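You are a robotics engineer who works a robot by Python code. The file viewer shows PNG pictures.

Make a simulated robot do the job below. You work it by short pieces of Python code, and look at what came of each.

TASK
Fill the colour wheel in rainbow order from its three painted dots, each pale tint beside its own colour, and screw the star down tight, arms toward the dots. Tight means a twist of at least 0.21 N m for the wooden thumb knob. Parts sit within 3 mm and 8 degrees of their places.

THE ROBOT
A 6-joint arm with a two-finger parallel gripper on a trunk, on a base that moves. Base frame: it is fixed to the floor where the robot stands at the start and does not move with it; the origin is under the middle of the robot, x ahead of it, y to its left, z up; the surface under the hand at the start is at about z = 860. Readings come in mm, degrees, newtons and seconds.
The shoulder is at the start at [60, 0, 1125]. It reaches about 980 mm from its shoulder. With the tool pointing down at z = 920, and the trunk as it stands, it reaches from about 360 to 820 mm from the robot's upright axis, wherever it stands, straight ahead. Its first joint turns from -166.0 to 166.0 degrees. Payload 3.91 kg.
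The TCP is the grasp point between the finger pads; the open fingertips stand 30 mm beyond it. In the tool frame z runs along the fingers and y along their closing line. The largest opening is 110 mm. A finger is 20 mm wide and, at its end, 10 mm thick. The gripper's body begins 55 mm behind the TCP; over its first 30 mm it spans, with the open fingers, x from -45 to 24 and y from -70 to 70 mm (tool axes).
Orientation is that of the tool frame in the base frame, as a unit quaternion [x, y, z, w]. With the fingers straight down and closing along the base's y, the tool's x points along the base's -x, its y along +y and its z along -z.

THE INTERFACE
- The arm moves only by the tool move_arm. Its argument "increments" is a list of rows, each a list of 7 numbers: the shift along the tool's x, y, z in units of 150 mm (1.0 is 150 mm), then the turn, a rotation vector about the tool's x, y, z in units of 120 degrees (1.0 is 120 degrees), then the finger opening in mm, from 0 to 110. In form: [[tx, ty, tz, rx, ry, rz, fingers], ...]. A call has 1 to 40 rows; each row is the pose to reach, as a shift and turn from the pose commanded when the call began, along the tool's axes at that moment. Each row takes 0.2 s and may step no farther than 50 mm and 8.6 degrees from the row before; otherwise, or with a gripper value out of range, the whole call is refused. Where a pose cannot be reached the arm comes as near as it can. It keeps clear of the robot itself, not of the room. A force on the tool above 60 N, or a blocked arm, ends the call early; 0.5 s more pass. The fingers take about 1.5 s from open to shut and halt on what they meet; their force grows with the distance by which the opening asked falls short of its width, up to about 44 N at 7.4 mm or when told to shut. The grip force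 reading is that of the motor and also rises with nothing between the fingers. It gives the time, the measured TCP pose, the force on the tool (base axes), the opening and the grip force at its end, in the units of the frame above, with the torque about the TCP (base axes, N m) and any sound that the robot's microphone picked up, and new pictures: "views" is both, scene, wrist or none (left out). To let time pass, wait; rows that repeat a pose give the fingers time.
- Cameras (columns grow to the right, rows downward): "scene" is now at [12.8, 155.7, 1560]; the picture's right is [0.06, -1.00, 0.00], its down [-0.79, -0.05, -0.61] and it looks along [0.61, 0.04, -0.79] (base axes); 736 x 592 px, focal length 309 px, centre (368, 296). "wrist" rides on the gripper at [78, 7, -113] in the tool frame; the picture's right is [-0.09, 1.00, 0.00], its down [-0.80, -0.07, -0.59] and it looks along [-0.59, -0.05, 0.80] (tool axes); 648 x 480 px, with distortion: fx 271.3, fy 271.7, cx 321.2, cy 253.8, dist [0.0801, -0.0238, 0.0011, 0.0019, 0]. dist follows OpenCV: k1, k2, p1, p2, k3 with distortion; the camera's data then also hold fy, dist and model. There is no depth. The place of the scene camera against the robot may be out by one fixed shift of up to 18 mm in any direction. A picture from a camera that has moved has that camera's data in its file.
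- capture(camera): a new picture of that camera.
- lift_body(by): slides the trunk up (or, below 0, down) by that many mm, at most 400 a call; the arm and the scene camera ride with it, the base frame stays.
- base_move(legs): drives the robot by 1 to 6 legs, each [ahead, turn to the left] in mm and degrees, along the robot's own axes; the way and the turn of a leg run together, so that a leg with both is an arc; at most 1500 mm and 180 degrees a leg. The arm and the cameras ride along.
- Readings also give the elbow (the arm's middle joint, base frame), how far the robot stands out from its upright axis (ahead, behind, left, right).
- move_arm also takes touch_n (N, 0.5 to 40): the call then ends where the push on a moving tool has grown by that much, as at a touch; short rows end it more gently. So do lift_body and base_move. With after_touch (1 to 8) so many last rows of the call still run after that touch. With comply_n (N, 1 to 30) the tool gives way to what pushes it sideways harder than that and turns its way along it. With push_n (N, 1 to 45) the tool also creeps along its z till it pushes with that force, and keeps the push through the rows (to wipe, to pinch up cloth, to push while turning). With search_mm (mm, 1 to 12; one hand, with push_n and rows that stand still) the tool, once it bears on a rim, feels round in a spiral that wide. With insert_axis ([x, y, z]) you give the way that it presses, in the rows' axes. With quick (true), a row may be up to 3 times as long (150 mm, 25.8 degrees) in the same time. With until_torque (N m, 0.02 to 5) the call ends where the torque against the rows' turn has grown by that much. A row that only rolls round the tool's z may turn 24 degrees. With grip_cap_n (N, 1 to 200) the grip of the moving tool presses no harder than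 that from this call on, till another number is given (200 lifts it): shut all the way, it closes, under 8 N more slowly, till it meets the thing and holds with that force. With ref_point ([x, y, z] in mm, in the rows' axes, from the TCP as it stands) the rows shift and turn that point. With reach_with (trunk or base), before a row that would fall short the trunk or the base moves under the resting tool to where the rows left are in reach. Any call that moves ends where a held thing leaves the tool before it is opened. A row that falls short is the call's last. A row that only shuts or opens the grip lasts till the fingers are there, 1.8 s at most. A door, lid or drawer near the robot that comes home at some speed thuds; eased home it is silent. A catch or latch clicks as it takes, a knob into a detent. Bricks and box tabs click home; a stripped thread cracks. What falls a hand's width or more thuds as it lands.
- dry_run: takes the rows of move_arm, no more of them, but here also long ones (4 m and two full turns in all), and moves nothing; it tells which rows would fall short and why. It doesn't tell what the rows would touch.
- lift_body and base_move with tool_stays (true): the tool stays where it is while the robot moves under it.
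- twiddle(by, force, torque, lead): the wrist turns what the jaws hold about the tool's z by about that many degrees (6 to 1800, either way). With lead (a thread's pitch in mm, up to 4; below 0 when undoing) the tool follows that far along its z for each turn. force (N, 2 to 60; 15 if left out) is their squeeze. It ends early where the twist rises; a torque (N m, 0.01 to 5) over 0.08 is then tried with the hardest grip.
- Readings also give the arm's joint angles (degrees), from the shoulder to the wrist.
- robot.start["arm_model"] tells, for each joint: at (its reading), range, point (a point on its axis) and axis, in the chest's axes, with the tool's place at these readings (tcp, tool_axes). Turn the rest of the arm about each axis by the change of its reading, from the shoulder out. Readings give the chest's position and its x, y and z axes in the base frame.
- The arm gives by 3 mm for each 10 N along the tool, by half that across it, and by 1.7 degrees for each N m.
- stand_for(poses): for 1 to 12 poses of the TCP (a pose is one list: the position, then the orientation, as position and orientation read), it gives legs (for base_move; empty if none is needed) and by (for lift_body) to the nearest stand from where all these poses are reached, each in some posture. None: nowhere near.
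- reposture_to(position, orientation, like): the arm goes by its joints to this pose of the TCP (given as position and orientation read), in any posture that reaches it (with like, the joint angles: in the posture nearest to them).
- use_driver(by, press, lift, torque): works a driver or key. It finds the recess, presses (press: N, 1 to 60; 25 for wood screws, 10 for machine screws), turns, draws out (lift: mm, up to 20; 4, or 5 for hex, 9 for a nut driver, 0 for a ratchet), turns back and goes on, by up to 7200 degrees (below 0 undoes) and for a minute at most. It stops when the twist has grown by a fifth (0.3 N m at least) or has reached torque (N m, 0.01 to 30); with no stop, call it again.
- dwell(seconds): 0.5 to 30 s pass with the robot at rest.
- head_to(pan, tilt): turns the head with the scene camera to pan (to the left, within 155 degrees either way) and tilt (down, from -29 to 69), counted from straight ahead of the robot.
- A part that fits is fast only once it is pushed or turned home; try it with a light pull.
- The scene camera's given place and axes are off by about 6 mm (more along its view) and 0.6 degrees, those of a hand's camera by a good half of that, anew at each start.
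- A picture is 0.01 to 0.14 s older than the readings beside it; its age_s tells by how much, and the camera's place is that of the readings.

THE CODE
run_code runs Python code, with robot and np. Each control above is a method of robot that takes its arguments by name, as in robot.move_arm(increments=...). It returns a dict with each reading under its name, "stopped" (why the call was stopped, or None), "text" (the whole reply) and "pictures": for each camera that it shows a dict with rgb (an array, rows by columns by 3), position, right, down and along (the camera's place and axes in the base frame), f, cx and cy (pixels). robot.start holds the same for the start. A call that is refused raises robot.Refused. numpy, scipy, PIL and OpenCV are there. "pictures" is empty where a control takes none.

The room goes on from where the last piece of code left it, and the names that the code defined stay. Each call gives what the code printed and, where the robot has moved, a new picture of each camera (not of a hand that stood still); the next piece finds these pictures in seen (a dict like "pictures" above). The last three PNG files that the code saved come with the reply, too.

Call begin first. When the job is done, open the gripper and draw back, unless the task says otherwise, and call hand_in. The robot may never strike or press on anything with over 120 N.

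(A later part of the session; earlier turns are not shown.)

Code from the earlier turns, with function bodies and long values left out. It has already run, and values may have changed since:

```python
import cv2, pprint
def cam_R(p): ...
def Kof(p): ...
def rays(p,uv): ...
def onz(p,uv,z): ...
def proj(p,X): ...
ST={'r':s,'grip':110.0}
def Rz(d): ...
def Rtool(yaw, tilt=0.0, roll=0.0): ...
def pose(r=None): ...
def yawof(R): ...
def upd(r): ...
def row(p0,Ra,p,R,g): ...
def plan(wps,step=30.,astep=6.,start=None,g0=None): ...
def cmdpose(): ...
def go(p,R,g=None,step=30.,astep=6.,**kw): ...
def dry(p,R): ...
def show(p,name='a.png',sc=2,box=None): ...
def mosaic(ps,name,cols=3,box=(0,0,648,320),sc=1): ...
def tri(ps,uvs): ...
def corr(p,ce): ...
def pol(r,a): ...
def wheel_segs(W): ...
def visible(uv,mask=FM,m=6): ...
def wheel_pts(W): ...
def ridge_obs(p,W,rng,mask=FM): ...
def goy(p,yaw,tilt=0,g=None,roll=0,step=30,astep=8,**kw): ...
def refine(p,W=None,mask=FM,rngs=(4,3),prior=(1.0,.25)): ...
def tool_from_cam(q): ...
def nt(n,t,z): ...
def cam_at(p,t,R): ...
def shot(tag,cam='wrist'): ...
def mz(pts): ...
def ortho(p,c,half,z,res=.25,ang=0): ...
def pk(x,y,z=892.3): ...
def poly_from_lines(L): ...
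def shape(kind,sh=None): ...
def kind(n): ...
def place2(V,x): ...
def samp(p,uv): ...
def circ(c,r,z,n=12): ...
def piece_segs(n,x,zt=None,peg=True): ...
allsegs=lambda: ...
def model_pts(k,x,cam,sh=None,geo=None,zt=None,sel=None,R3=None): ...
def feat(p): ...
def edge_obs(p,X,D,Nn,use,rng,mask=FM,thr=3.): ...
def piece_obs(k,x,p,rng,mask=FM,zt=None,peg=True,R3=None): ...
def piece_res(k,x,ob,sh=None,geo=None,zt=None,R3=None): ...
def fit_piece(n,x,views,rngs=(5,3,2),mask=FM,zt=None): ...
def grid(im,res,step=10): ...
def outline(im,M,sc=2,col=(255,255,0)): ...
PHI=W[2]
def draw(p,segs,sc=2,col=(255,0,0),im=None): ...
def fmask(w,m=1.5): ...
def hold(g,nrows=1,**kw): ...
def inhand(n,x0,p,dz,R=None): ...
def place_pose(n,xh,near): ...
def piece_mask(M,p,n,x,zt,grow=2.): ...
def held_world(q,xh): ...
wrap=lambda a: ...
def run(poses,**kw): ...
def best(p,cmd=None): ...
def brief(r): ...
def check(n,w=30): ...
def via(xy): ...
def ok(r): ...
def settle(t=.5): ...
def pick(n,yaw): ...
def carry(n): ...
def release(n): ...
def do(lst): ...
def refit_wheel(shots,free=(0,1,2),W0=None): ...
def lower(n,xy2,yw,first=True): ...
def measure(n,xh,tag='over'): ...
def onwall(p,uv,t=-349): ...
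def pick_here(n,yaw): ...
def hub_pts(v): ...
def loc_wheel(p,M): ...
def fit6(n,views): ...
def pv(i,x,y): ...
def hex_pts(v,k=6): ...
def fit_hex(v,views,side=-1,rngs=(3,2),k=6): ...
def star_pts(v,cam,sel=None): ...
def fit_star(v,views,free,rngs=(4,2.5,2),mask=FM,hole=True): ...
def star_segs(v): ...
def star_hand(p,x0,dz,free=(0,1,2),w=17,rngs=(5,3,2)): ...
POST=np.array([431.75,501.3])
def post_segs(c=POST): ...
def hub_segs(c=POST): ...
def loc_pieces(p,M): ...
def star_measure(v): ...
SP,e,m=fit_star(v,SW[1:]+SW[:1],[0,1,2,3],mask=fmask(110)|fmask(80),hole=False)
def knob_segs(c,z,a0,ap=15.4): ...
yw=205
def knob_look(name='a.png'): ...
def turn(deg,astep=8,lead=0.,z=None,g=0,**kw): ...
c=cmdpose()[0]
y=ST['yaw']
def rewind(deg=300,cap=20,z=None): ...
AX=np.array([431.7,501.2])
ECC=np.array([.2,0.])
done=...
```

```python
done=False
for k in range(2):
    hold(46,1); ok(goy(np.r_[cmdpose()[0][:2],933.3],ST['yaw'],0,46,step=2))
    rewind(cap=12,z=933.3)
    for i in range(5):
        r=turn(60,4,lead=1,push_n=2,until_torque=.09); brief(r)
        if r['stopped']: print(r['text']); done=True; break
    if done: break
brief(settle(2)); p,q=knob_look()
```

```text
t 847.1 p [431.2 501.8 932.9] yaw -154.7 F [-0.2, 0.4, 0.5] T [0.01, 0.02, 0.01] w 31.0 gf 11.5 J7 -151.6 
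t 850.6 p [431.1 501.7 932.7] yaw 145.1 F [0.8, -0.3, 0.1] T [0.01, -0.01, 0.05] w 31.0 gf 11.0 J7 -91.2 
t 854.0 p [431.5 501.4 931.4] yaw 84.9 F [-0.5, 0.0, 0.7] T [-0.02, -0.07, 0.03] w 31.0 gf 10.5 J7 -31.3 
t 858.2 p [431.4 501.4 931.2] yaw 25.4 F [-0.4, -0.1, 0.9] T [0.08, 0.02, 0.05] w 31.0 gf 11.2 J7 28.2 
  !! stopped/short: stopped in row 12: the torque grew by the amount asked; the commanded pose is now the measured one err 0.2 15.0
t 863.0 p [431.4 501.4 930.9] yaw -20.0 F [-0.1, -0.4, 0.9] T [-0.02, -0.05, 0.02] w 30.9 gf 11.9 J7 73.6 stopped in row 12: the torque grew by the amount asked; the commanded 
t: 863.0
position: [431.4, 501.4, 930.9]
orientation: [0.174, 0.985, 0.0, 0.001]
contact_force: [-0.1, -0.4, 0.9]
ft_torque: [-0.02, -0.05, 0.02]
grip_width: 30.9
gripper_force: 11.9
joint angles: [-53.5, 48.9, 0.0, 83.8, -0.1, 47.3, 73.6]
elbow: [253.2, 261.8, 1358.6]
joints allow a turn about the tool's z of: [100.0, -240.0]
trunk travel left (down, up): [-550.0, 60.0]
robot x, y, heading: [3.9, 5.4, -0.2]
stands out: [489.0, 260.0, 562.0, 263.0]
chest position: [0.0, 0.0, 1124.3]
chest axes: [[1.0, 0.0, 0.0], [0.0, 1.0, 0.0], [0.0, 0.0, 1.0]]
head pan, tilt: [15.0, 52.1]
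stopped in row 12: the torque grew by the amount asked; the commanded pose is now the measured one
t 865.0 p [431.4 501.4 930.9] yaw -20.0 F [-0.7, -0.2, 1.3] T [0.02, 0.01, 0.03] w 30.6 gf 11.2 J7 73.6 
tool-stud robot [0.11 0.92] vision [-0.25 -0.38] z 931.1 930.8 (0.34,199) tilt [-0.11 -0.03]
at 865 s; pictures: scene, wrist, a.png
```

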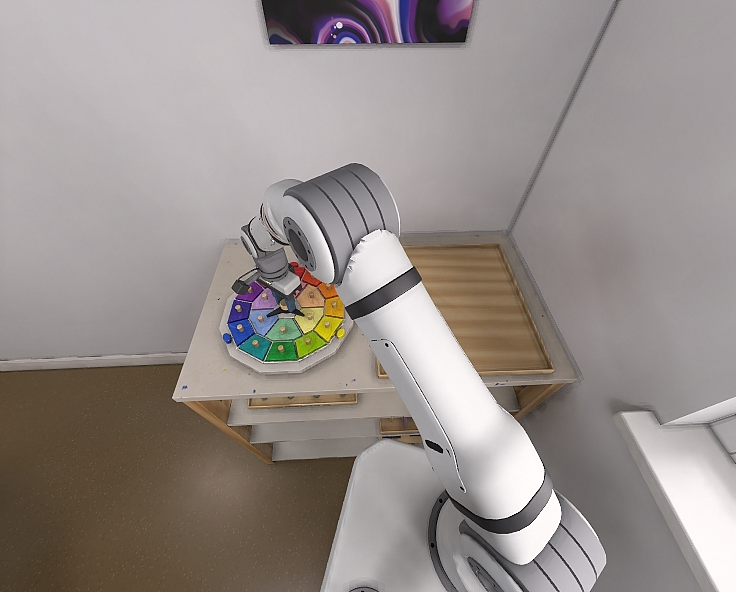

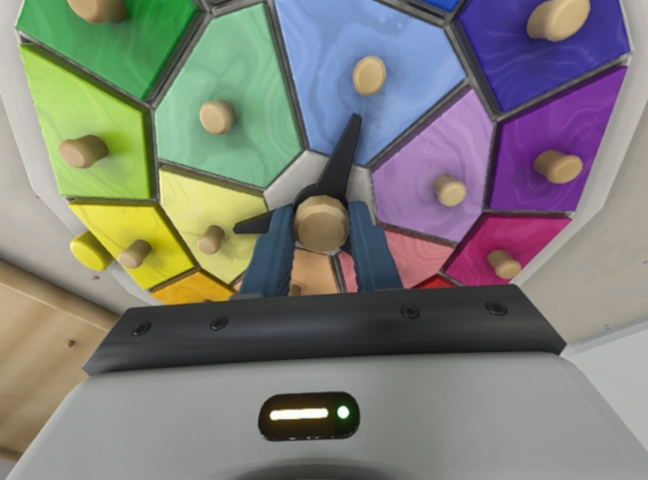

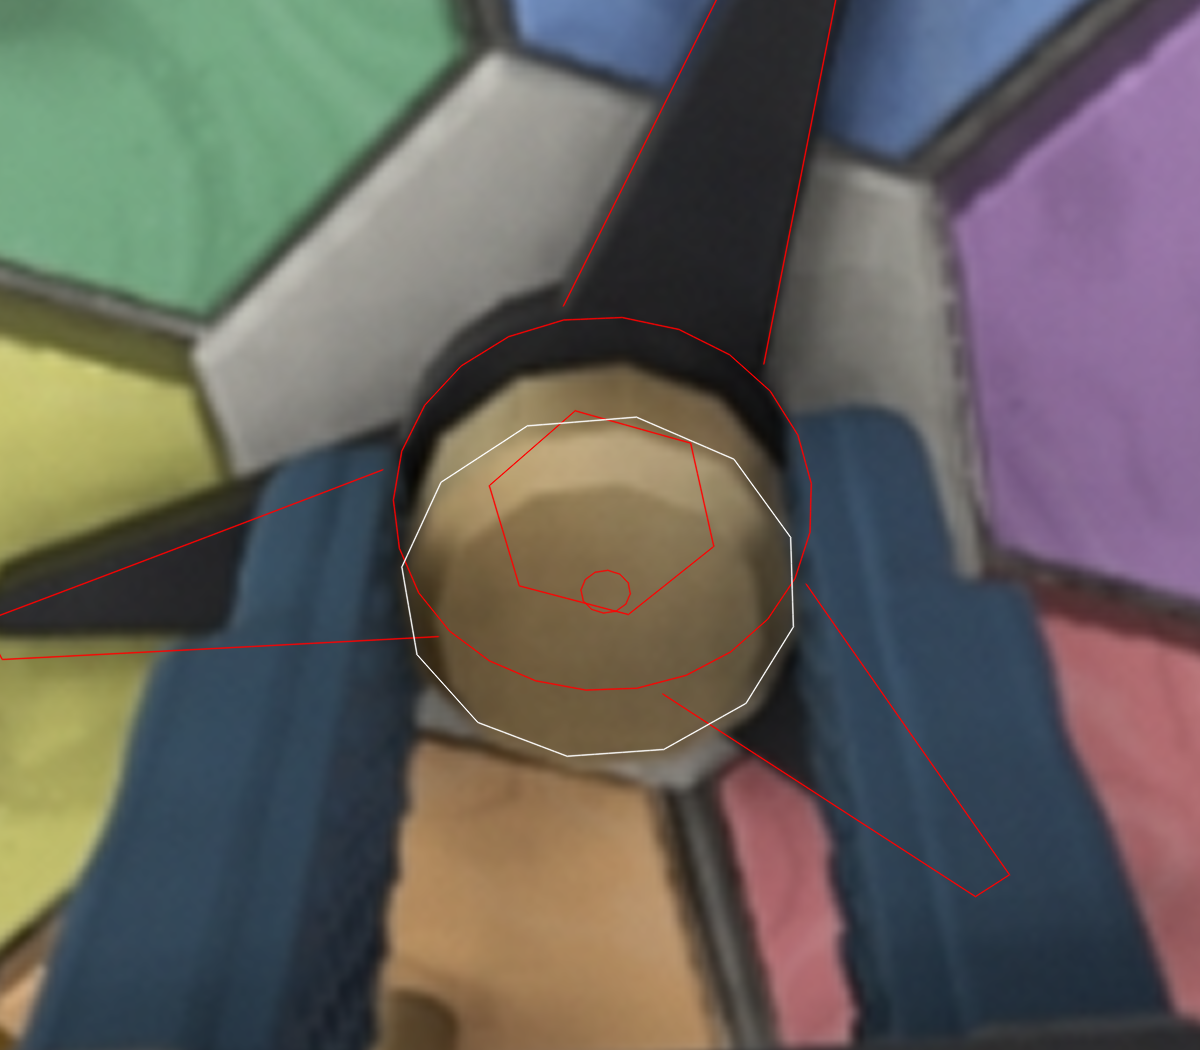

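```python
def star_now(w):
    p=shot('tight'); M=fmask(w); cv2.circle(M,(321,222),36,1,-1); M2=M.copy()
    for k in range(3):
        a,b=proj(p,[np.r_[POST,895],np.r_[POST+pol(58,PHI+120*k),895]]).astype(int).tolist(); cv2.line(M2,a,b,1,30)
    q,d,e,m=loc_pieces(p,M2)
    v=SP.copy(); v[2]=ST.get('sa',SP[2]-2)
    X0=v.copy()
    v,e2,m2=fit_star(v,[q],[2],rngs=(5,3,2),mask=M,hole=False); ST['sa']=v[2]
    print('   star angle err %.2f (%.2f,%d); wheel vs robot d'%(v[2]-PHI,e2,m2),d)
    return p,q,v
p,q,v=star_now(31)
hold(46,1); y=ST['yaw']; print(y)
ok(goy(np.r_[AX,932.8],y,0,46,step=2)); brief(settle(1))
p,q,v=star_now(46)
show(draw(q,star_segs(v),7,(255,0,0))[700:2050,1450:3050],'a.png',1)
```

```text
star angle err -1.28 (0.30,20); wheel vs robot d [-0.37 -1.31 -0.26  0.07  0.19 -0.09]
-20.035868948664767
t 867.2 p [432.2 501.7 932.2] yaw -20.0 F [0.1, -0.4, 0.9] T [-0.01, -0.02, -0.03] w 46.0 gf 0.1 J7 73.6 
   star angle err -1.14 (0.21,20); wheel vs robot d [-0.08 -0.62 -0.12  0.    0.14 -0.05]
at 867 s; pictures: scene, wrist, a.png
```

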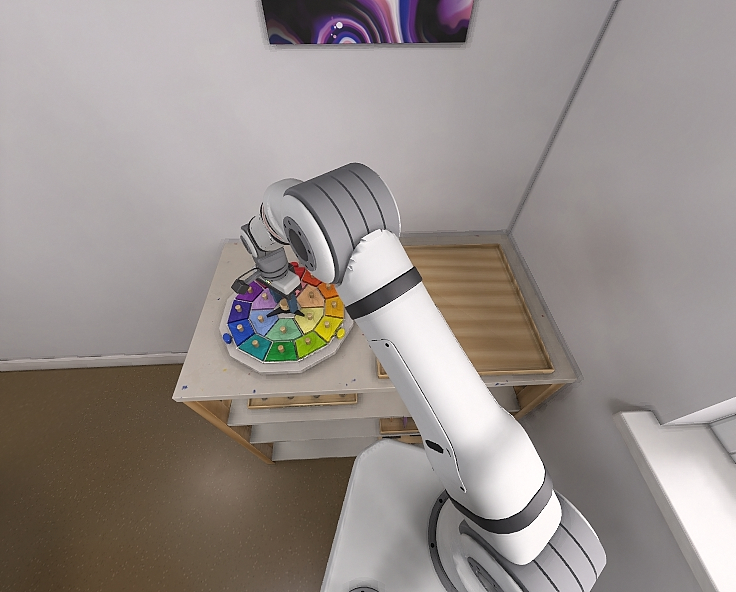

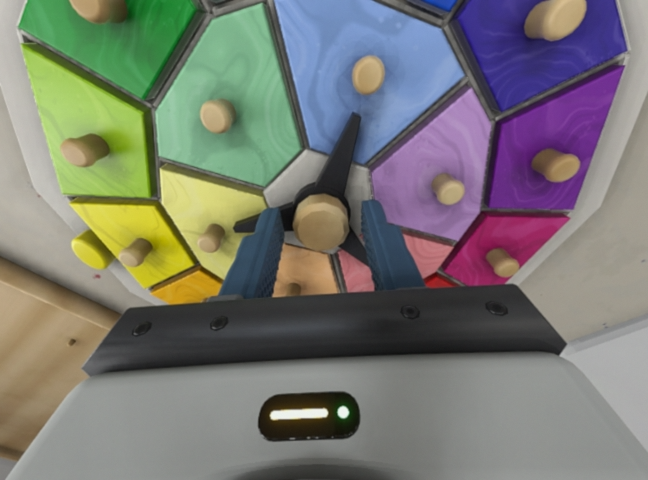

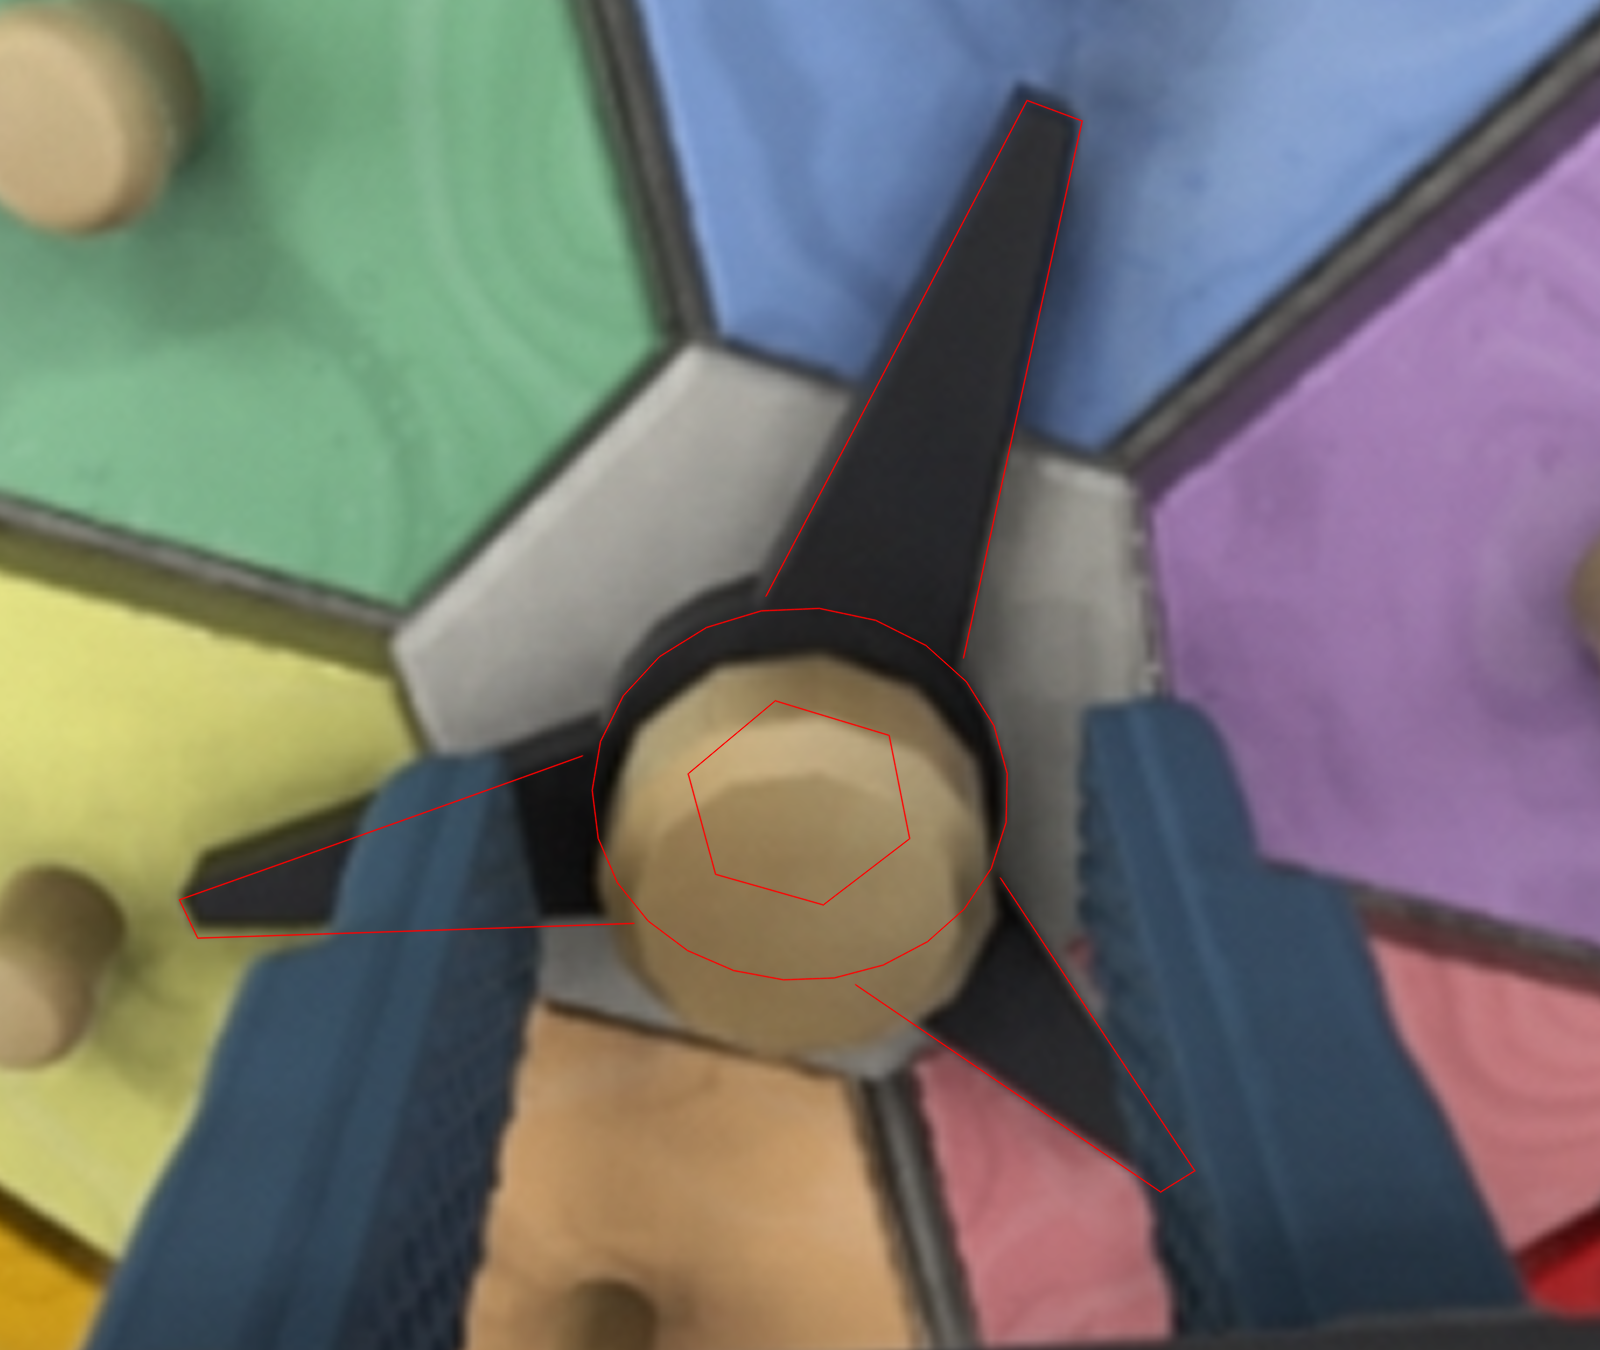

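```python
def tq(n=4):
    T=[];F=[]
    for i in range(n): r=settle(.5); T.append(r['ft_torque']); F.append(r['contact_force'])
    return np.mean(T,0),np.mean(F,0),r
T0,F0,r=tq(8); print('zero',T0,F0)
ECC=np.zeros(2); AX=cmdpose()[0][:2].copy()
r=hold(0,2,grip_cap_n=40); brief(r); T,F,r=tq(); print(T,F)
for i in range(8):
    r=turn(2,1); snd=r['text'].split('\n')[-1]
    T,F,r=tq(); print('yaw %.1f meas %.1f'%(ST['yaw'],yawof(pose()[1])),'Tz %.3f'%(T[2]-T0[2]),'F',F,'w',r['grip_width'],r['gripper_force'],'|',snd)
    if T[2]-T0[2]>.17: break
p,q,v=star_now(31)
```

```text
zero [ 0.    0.   -0.01] [ 0.05  0.06 -0.09]
t 872.2 p [432.2 501.5 932. ] yaw -20.0 F [-1.2, -1.8, -0.3] T [0.03, -0.01, 0.03] w 30.4 gf 43.4 J7 73.6 
[-0.03  0.01  0.  ] [-0.78 -1.5   0.08]
yaw -22.0 meas -22.0 Tz 0.054 F [-1.2  -0.95 -2.42] w 30.4 44.1 | head pan, tilt: [15.0, 52.1]
yaw -24.0 meas -23.9 Tz 0.071 F [-1.25 -1.08 -0.52] w 30.4 43.7 | head pan, tilt: [15.0, 52.1]
yaw -26.0 meas -25.7 Tz 0.076 F [-1.33 -1.4  -0.17] w 30.4 44.1 | head pan, tilt: [15.0, 52.1]
yaw -28.0 meas -27.8 Tz 0.084 F [-1.15 -1.88 -0.15] w 30.4 43.9 | head pan, tilt: [15.0, 52.1]
yaw -30.0 meas -29.8 Tz 0.091 F [-1.5  -1.67 -0.22] w 30.4 44.4 | head pan, tilt: [15.0, 52.1]
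yaw -32.0 meas -31.8 Tz 0.079 F [-1.9  -1.45  0.05] w 30.4 44.2 | head pan, tilt: [15.0, 52.1]
yaw -34.0 meas -33.8 Tz 0.106 F [-1.15 -0.53  0.15] w 30.4 43.7 | head pan, tilt: [15.0, 52.1]
yaw -36.0 meas -35.5 Tz 0.094 F [-0.88 -1.18  0.1 ] w 30.4 43.8 | head pan, tilt: [15.0, 52.1]
   star angle err -3.88 (0.09,15); wheel vs robot d [-0.22 -0.41 -0.25  0.01  0.18 -0.  ]
at 896 s; pictures: scene, wrist
```

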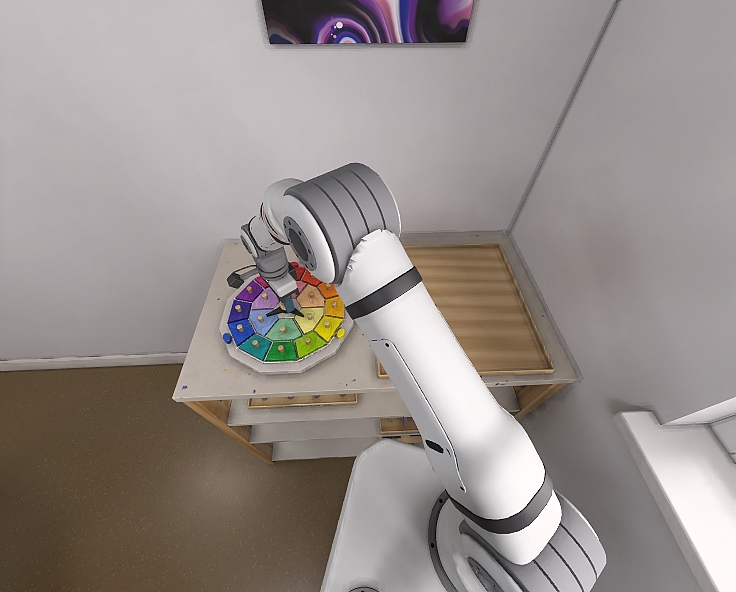

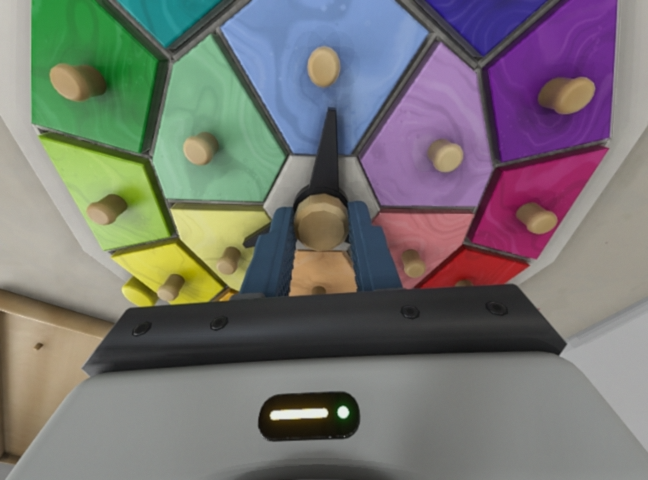

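```python
for i in range(8):
    r=turn(4,1); snd=r['text'].split('\n')[-1]
    T,F,r=tq(); print('yaw %.1f meas %.1f'%(ST['yaw'],yawof(pose()[1])),'Tz %.3f'%(T[2]-T0[2]),'F',F,'w',r['grip_width'],r['gripper_force'],'|',snd)
    p,q,v=star_now(31)
    if T[2]-T0[2]>.2 or abs(v[2]-PHI)>6: break
show(draw(q,star_segs(v),7,(255,0,0))[600:2050,1450:3050],'a.png',1)
```

```text
yaw -40.0 meas -40.0 Tz 0.089 F [-1.3  -1.1   0.05] w 30.4 44.4 | head pan, tilt: [15.0, 52.1]
   star angle err -4.57 (0.05,14); wheel vs robot d [-0.35 -0.63  0.01 -0.01  0.17 -0.01]
yaw -44.0 meas -43.8 Tz 0.084 F [-1.52 -1.18 -0.3 ] w 30.4 44.2 | head pan, tilt: [15.0, 52.1]
   star angle err -5.08 (0.24,15); wheel vs robot d [-0.31 -0.53 -0.24 -0.06  0.1  -0.11]
yaw -48.0 meas -47.6 Tz 0.094 F [-1.3  -1.45  0.23] w 30.4 44.2 | head pan, tilt: [15.0, 52.1]
   star angle err -5.67 (0.30,15); wheel vs robot d [-0.16 -0.62 -0.37 -0.07  0.09  0.01]
yaw -52.0 meas -52.0 Tz 0.091 F [-1.15 -0.82 -0.45] w 30.4 43.6 | head pan, tilt: [15.0, 52.1]
   star angle err -6.34 (0.42,16); wheel vs robot d [-0.36 -0.54  0.   -0.11  0.11 -0.04]
at 909 s; pictures: scene, wrist, a.png
```

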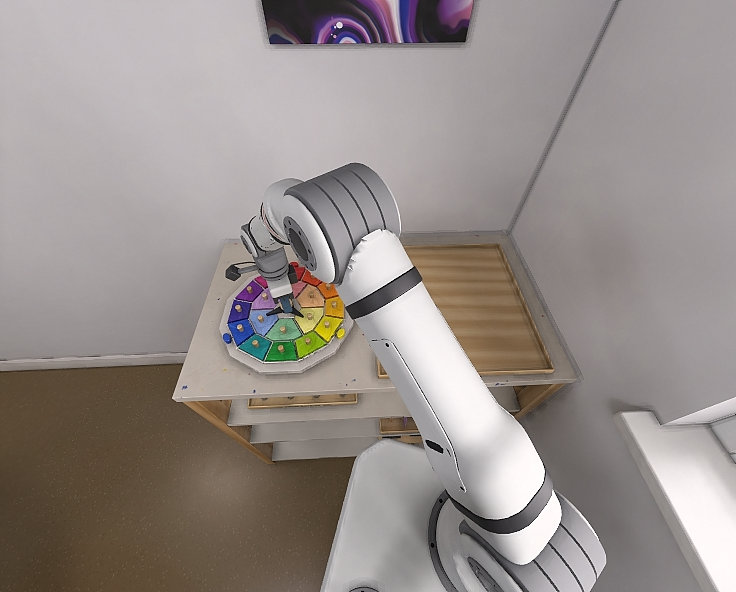

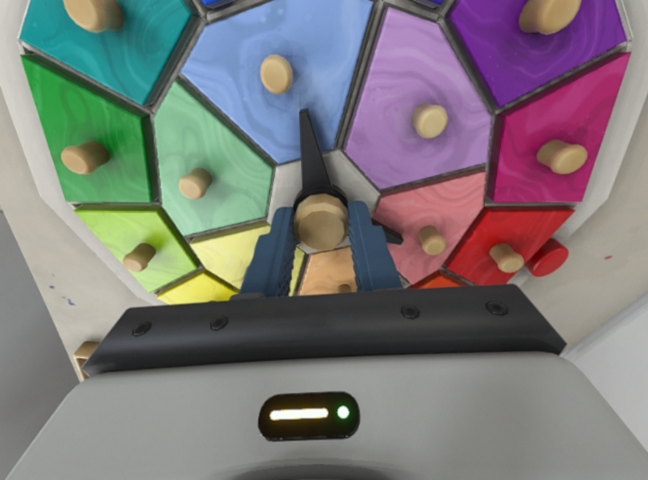

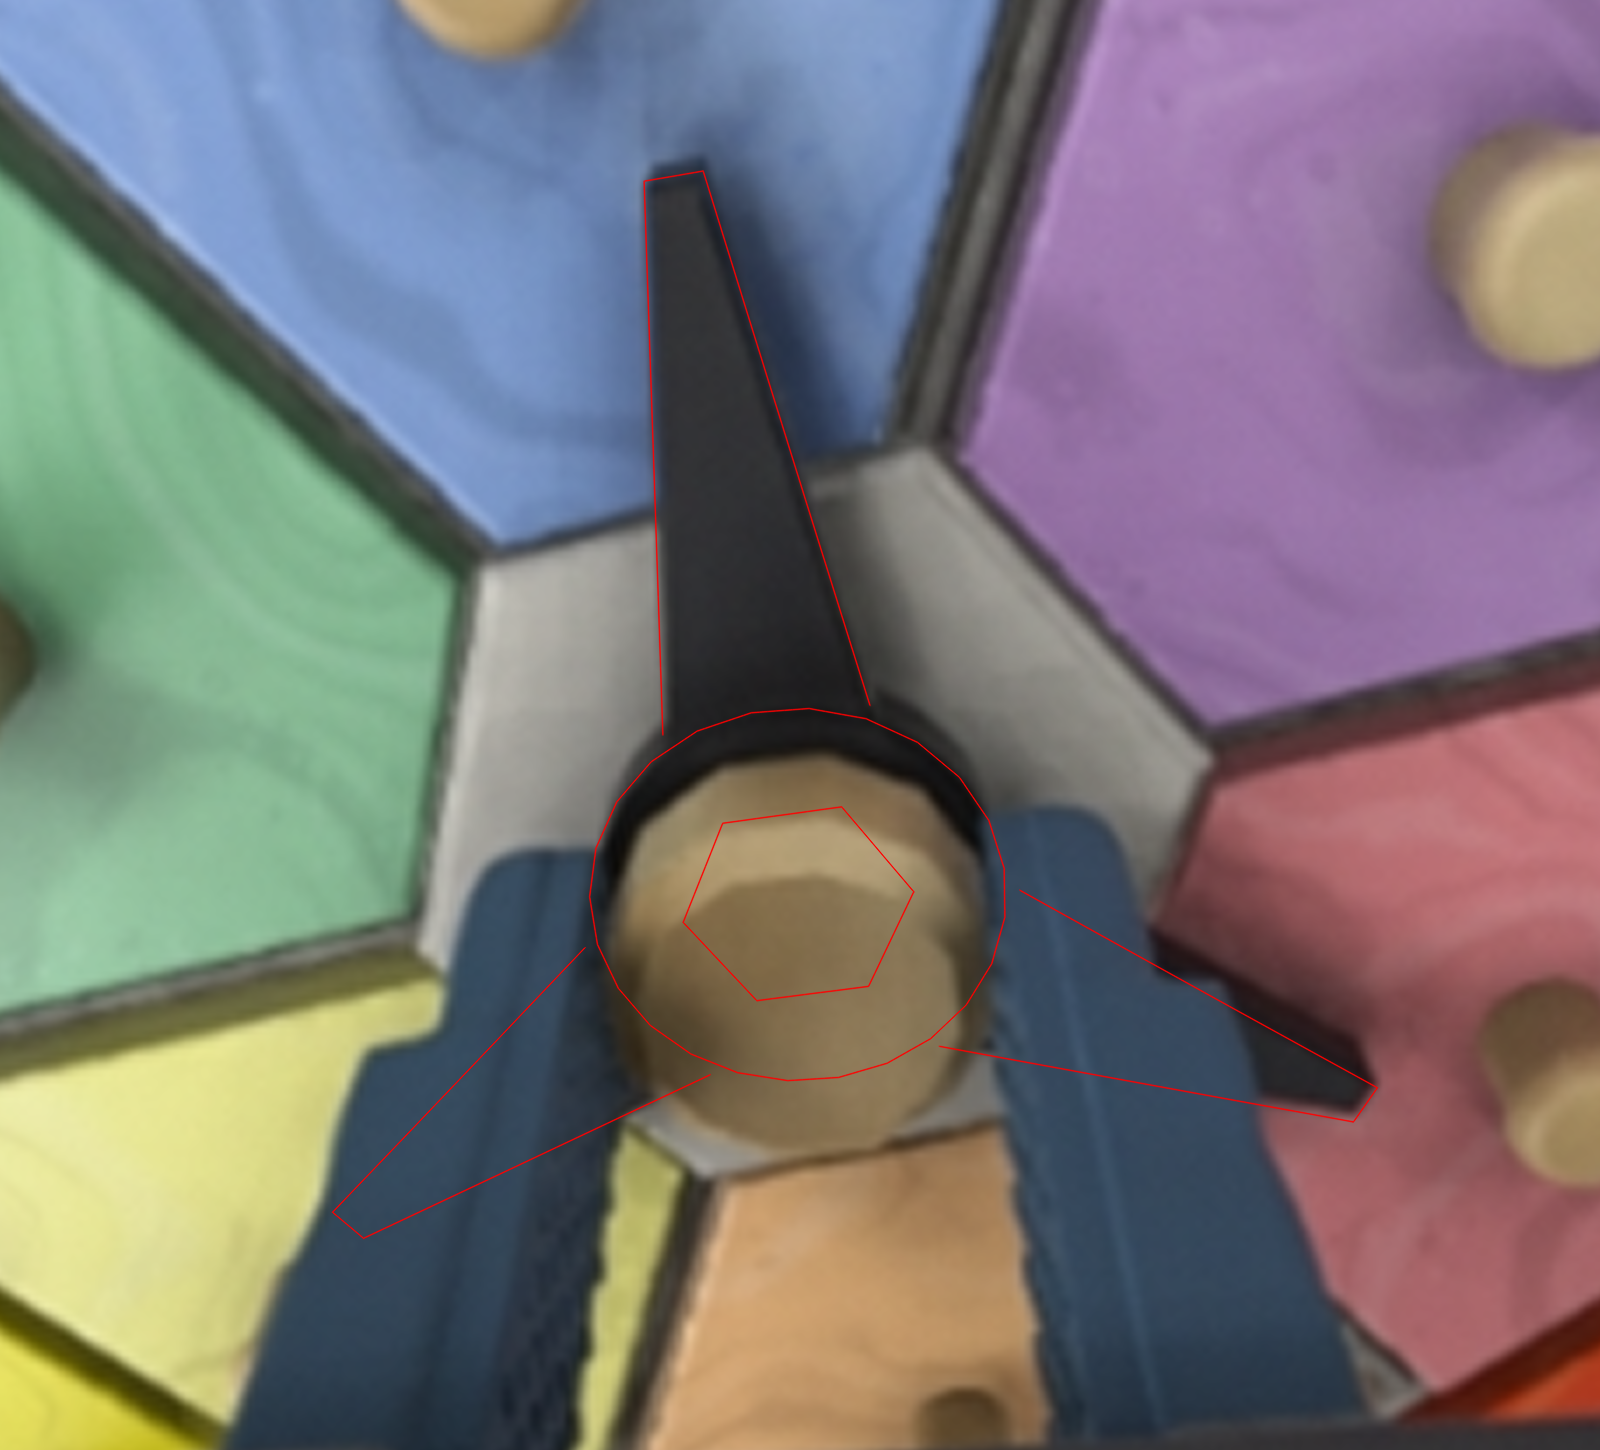

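```python
for i in range(10):
    r=turn(4,1); snd=r['text'].split('\n')[-1]
    T,F,r=tq(3); print('yaw %.1f meas %.1f'%(ST['yaw'],yawof(pose()[1])),'Tz %.3f'%(T[2]-T0[2]),'F',F,'w',r['grip_width'],r['gripper_force'],'|',snd if 'head pan' not in snd else '')
    p,q,v=star_now(31)
    if T[2]-T0[2]>.2 or abs(v[2]-PHI)>12: break
show(draw(q,star_segs(v),7,(255,0,0))[600:2050,1450:3050],'a.png',1)
```

```text
yaw -56.0 meas -55.8 Tz 0.123 F [-1.13 -0.9  -0.13] w 30.4 43.6 | 
   star angle err -6.80 (0.35,17); wheel vs robot d [-0.33 -0.33 -0.19 -0.15  0.11 -0.06]
yaw -60.0 meas -59.7 Tz 0.116 F [-1.9  -1.07 -0.03] w 30.4 43.9 | 
   star angle err -7.32 (0.40,17); wheel vs robot d [-0.19 -0.53 -0.36 -0.11  0.17  0.05]
yaw -64.0 meas -63.6 Tz 0.120 F [-1.57 -1.83  0.03] w 30.4 43.8 | 
   star angle err -7.80 (0.43,19); wheel vs robot d [-0.32 -0.43 -0.33 -0.11  0.13 -0.05]
yaw -68.0 meas -67.7 Tz 0.100 F [-1.   -1.37  0.3 ] w 30.4 44.4 | 
   star angle err -8.41 (0.29,19); wheel vs robot d [-0.42 -0.57 -0.32 -0.12  0.01 -0.07]
yaw -72.0 meas -71.8 Tz 0.140 F [-1.77 -1.07 -0.37] w 30.5 44.2 | 
   star angle err -8.84 (0.20,21); wheel vs robot d [-0.53 -0.48 -0.39 -0.14  0.01 -0.01]
yaw -76.0 meas -75.8 Tz 0.133 F [-1.53 -1.1   0.03] w 30.5 42.9 | 
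   star angle err -9.26 (0.27,22); wheel vs robot d [-0.45 -0.28 -0.29 -0.06 -0.03 -0.01]
yaw -80.0 meas -79.6 Tz 0.146 F [-1.67 -1.17 -0.27] w 30.5 43.9 | 
   star angle err -9.55 (0.24,24); wheel vs robot d [-0.5  -0.17 -0.3  -0.01 -0.04  0.09]
yaw -84.0 meas -84.0 Tz 0.123 F [-1.77 -1.77 -0.2 ] w 30.5 44.4 | 
   star angle err -9.96 (0.30,25); wheel vs robot d [-0.51 -0.43 -0.19  0.05  0.01  0.04]
yaw -88.0 meas -87.9 Tz 0.203 F [-1.37 -1.23  0.4 ] w 30.5 44.0 | 
   star angle err -10.42 (0.30,26); wheel vs robot d [-0.25 -0.44 -0.5   0.06  0.03  0.03]
at 932 s; pictures: scene, wrist, a.png
```

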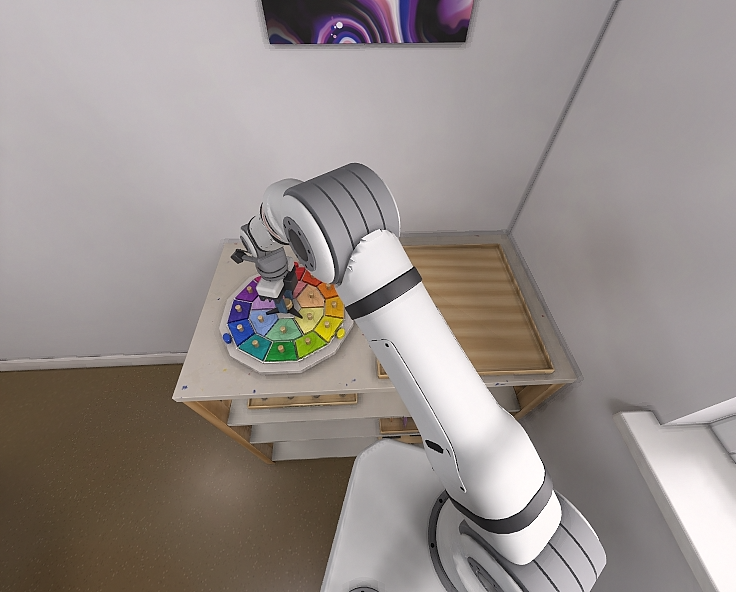

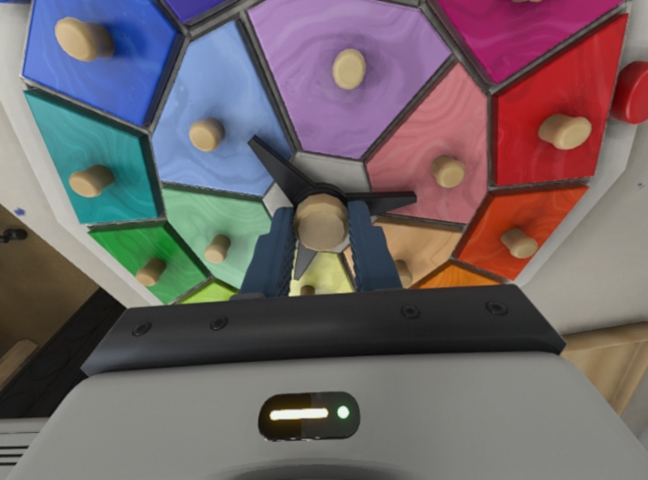

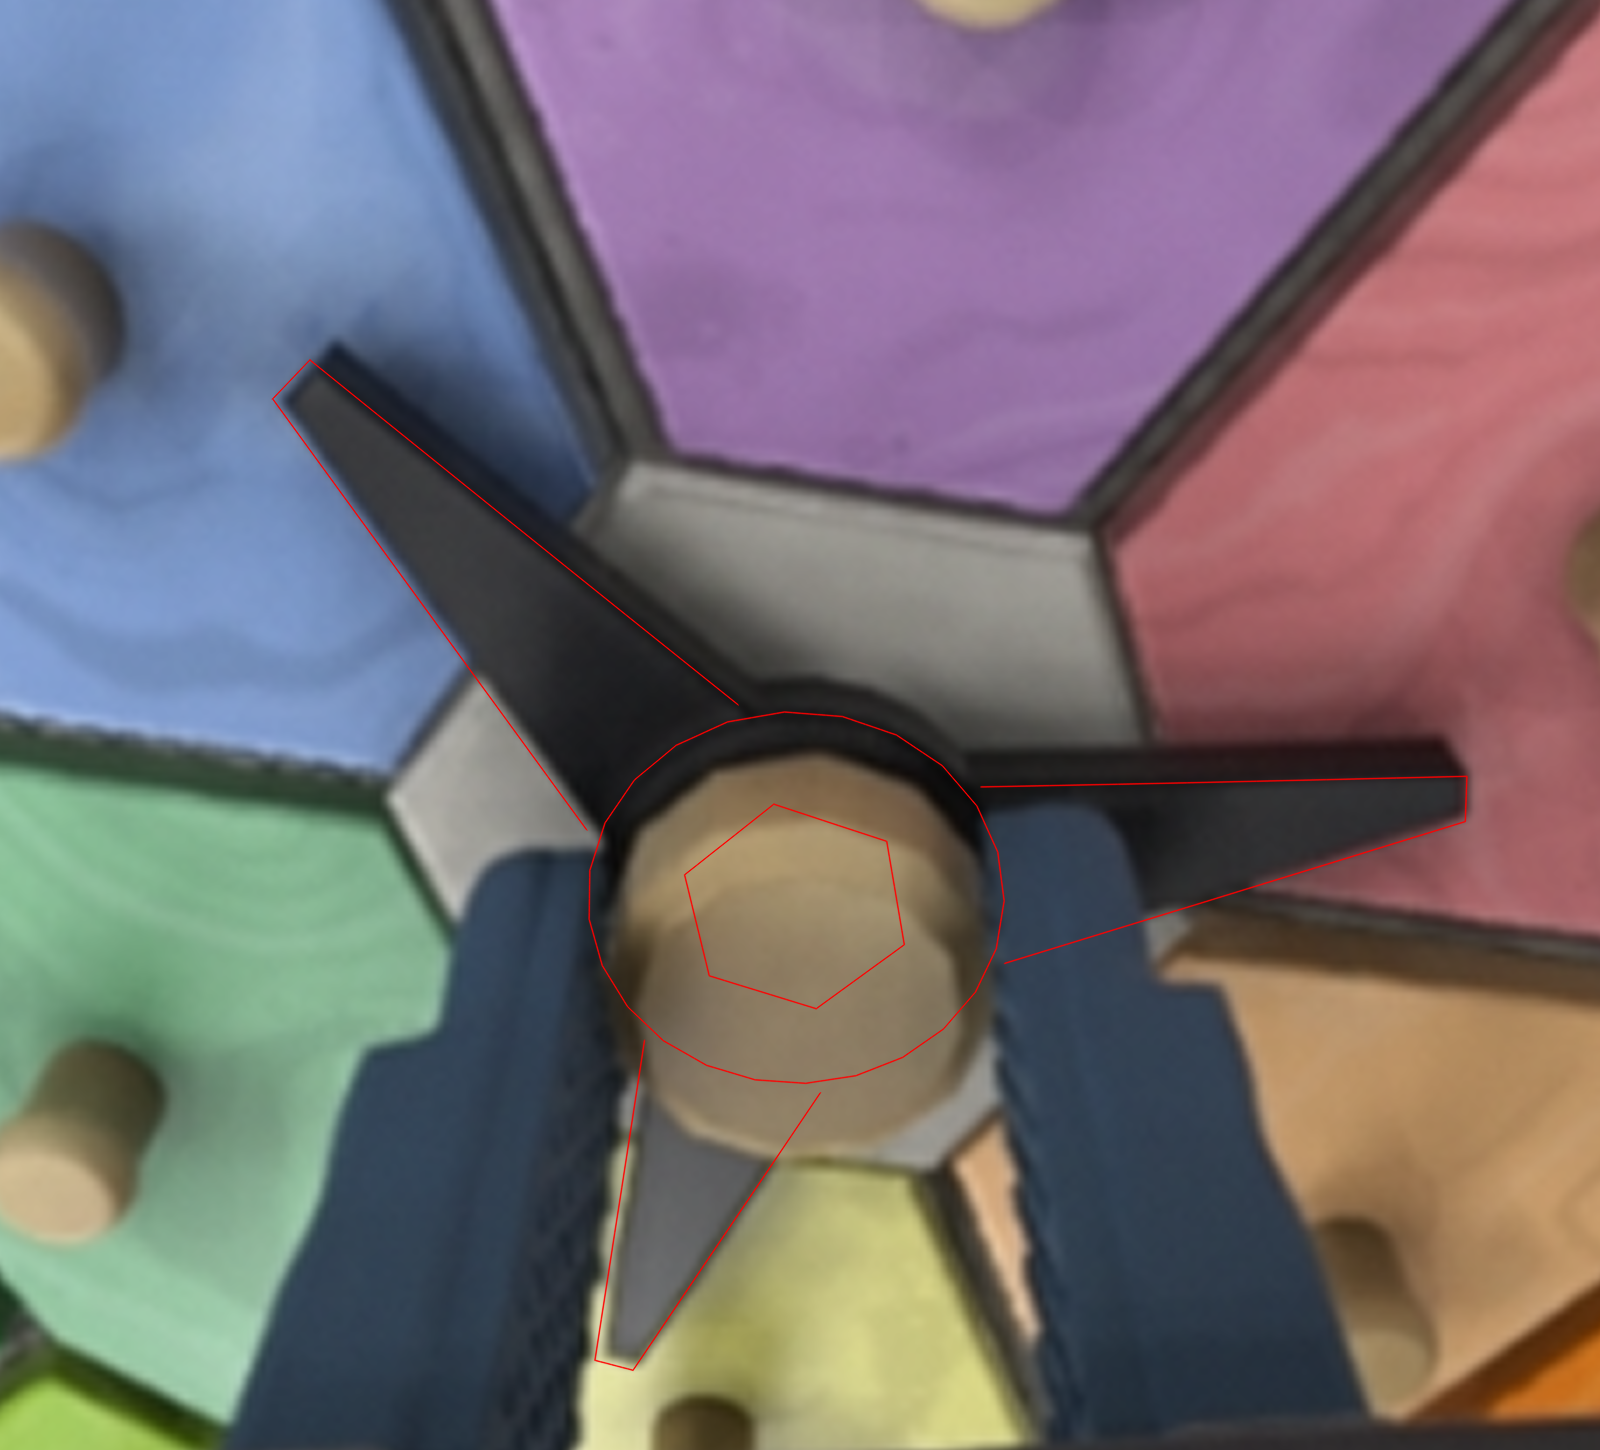

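```python
T,F,r=tq(6); print('hold Tz %.3f'%(T[2]-T0[2]))
for i in range(5):
    r=turn(-22,3,lead=1); T,F,r=tq(2); print('yaw %.1f'%ST['yaw'],'Tz %.3f'%(T[2]-T0[2]),'F',F,'w',r['grip_width'])
    ST['sa']+=2.4 if i<4 else 0
    p,q,v=star_now(31)
YK=ST['yaw']
r=hold(46,1); ok(goy(np.r_[AX,945],ST['yaw'],0,80,step=4)); settle()
p,q,v=star_now(80)
show(draw(q,star_segs(v),5,(255,0,0))[400:1500,800:2400],'a.png',1)
```

```text
hold Tz 0.115
yaw -66.0 Tz -0.094 F [-1.4  -1.45 -3.15] w 29.5
   star angle err -9.39 (0.30,19); wheel vs robot d [-0.17 -0.55  0.07 -0.13  0.09 -0.03]
yaw -44.0 Tz -0.019 F [-1.75 -1.8   0.6 ] w 29.5
   star angle err -8.35 (0.15,14); wheel vs robot d [-0.69 -0.42 -0.27 -0.04  0.11 -0.1 ]
yaw -22.0 Tz -0.039 F [-2.15  2.45 -3.65] w 29.5
   star angle err -7.11 (0.05,23); wheel vs robot d [-0.21 -0.96 -0.12  0.01  0.23  0.04]
yaw -0.0 Tz 0.021 F [-1.1  -0.75 -5.4 ] w 29.5
   star angle err -6.51 (0.10,31); wheel vs robot d [-0.47 -0.63 -0.37 -0.18  0.27 -0.02]
yaw 22.0 Tz -0.024 F [-2.4  3.1 -3.9] w 29.5
   star angle err -5.86 (0.25,31); wheel vs robot d [-0.2  -0.5   0.04 -0.22  0.06 -0.01]
   star angle err -5.88 (0.30,30); wheel vs robot d [-0.3  -0.74 -0.09 -0.19 -0.02 -0.03]
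at 953 s; pictures: scene, wrist, a.png
```

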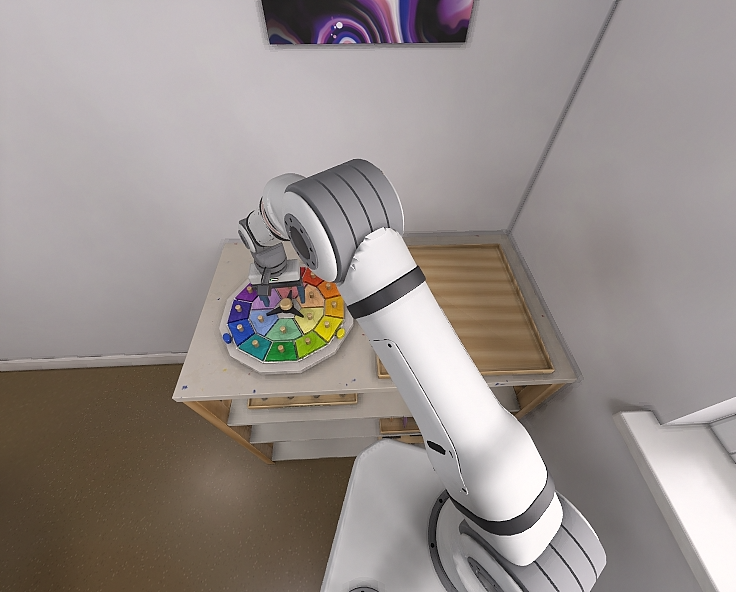

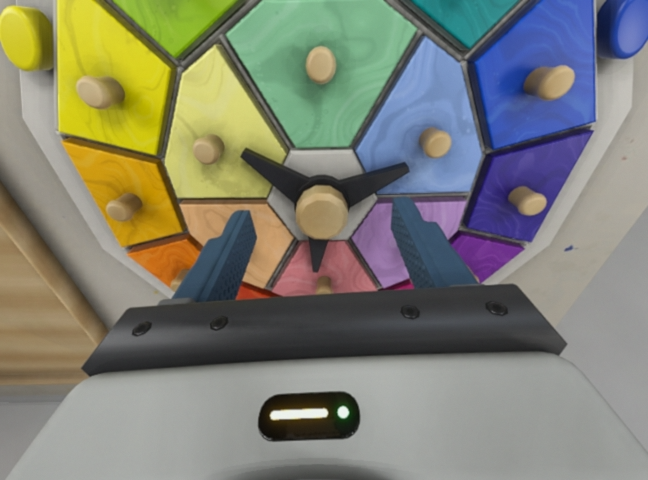

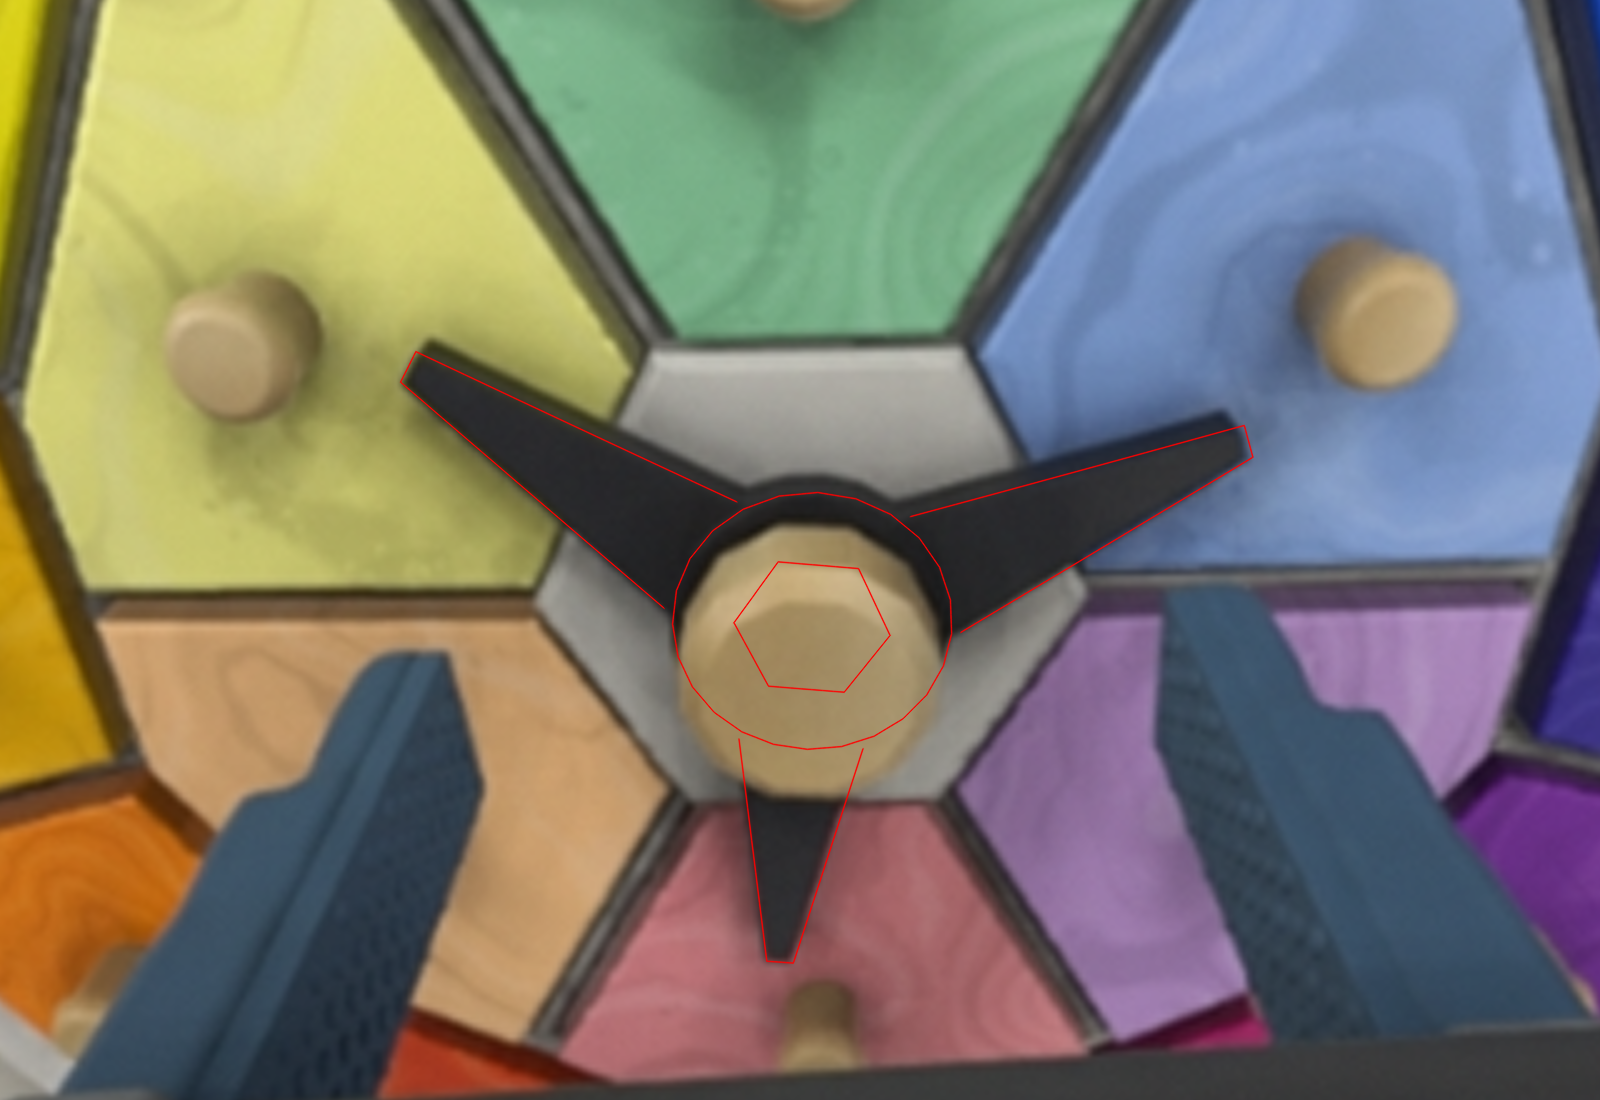

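```python
ok(goy(np.r_[AX,935],12.1,0,80,step=4,astep=4)); ok(goy(np.r_[AX,923.3],12.1,0,80,step=2,touch_n=4)); brief(settle())
def star_now(w,guess=None):
    p=shot('tight'); M=fmask(w); c=proj(p,np.r_[POST,908])[0].astype(int).tolist(); cv2.circle(M,c,34,1,-1); M2=M.copy()
    a0=ST['sa'] if guess is None else guess
    for k in range(3):
        a,b=proj(p,[np.r_[POST,895],np.r_[POST+pol(58,a0+120*k),895]]).astype(int).tolist(); cv2.line(M2,a,b,1,30)
    q,d,e,m=loc_pieces(p,M2)
    bestv=None
    for da in (-6,-3,0,3,6):
        v=SP.copy(); v[2]=a0+da
        try: v,e2,m2=fit_star(v,[q],[2],rngs=(4,2),mask=M,hole=False)
        except Exception: continue
        X,D,Nn,sel,ty=star_pts(v,q['position']); k=(ty==0)&(sel==0)&visible(proj(q,X),M)
        sc_=(samp(q,proj(q,X[k]+1.5*Nn[k])).mean(1)-samp(q,proj(q,X[k]-1.5*Nn[k])).mean(1)).mean()
        if bestv is None or sc_>bestv[0]: bestv=(sc_,v,e2,m2)
    _,v,e2,m2=bestv; ST['sa']=v[2]
    print('   star angle err %.2f (%.2f,%d); d'%(v[2]-PHI,e2,m2),d)
    return p,q,v
r=turn(-8,2,g=80); p,q,v=star_now(80)
for i in range(8):
    r=turn(-2.5,1,g=80); T,F,r=tq(2); print('yaw %.1f'%ST['yaw'],'Tz %.3f'%(T[2]-T0[2]),'F',F)
    p,q,v=star_now(80)
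    if v[2]-PHI>4 or abs(T[2])>.12: break
show(draw(q,star_segs(v),5,(255,0,0))[400:1500,800:2400],'a.png',1)
```

```text
t 956.3 p [432.7 501.1 924. ] yaw 12.4 F [0.0, 0.0, 0.7] T [0.04, 0.0, 0.02] w 80.5 gf 0.0 J7 41.2 
   star angle err -5.88 (0.26,29); d [-0.23 -0.21  0.36 -0.09 -0.1  -0.08]
yaw 22.6 Tz -0.134 F [1.35 1.   0.2 ]
   star angle err -5.70 (0.26,30); d [-0.21 -0.14 -0.12 -0.01 -0.15 -0.16]
at 959 s; pictures: scene, wrist, a.png
```

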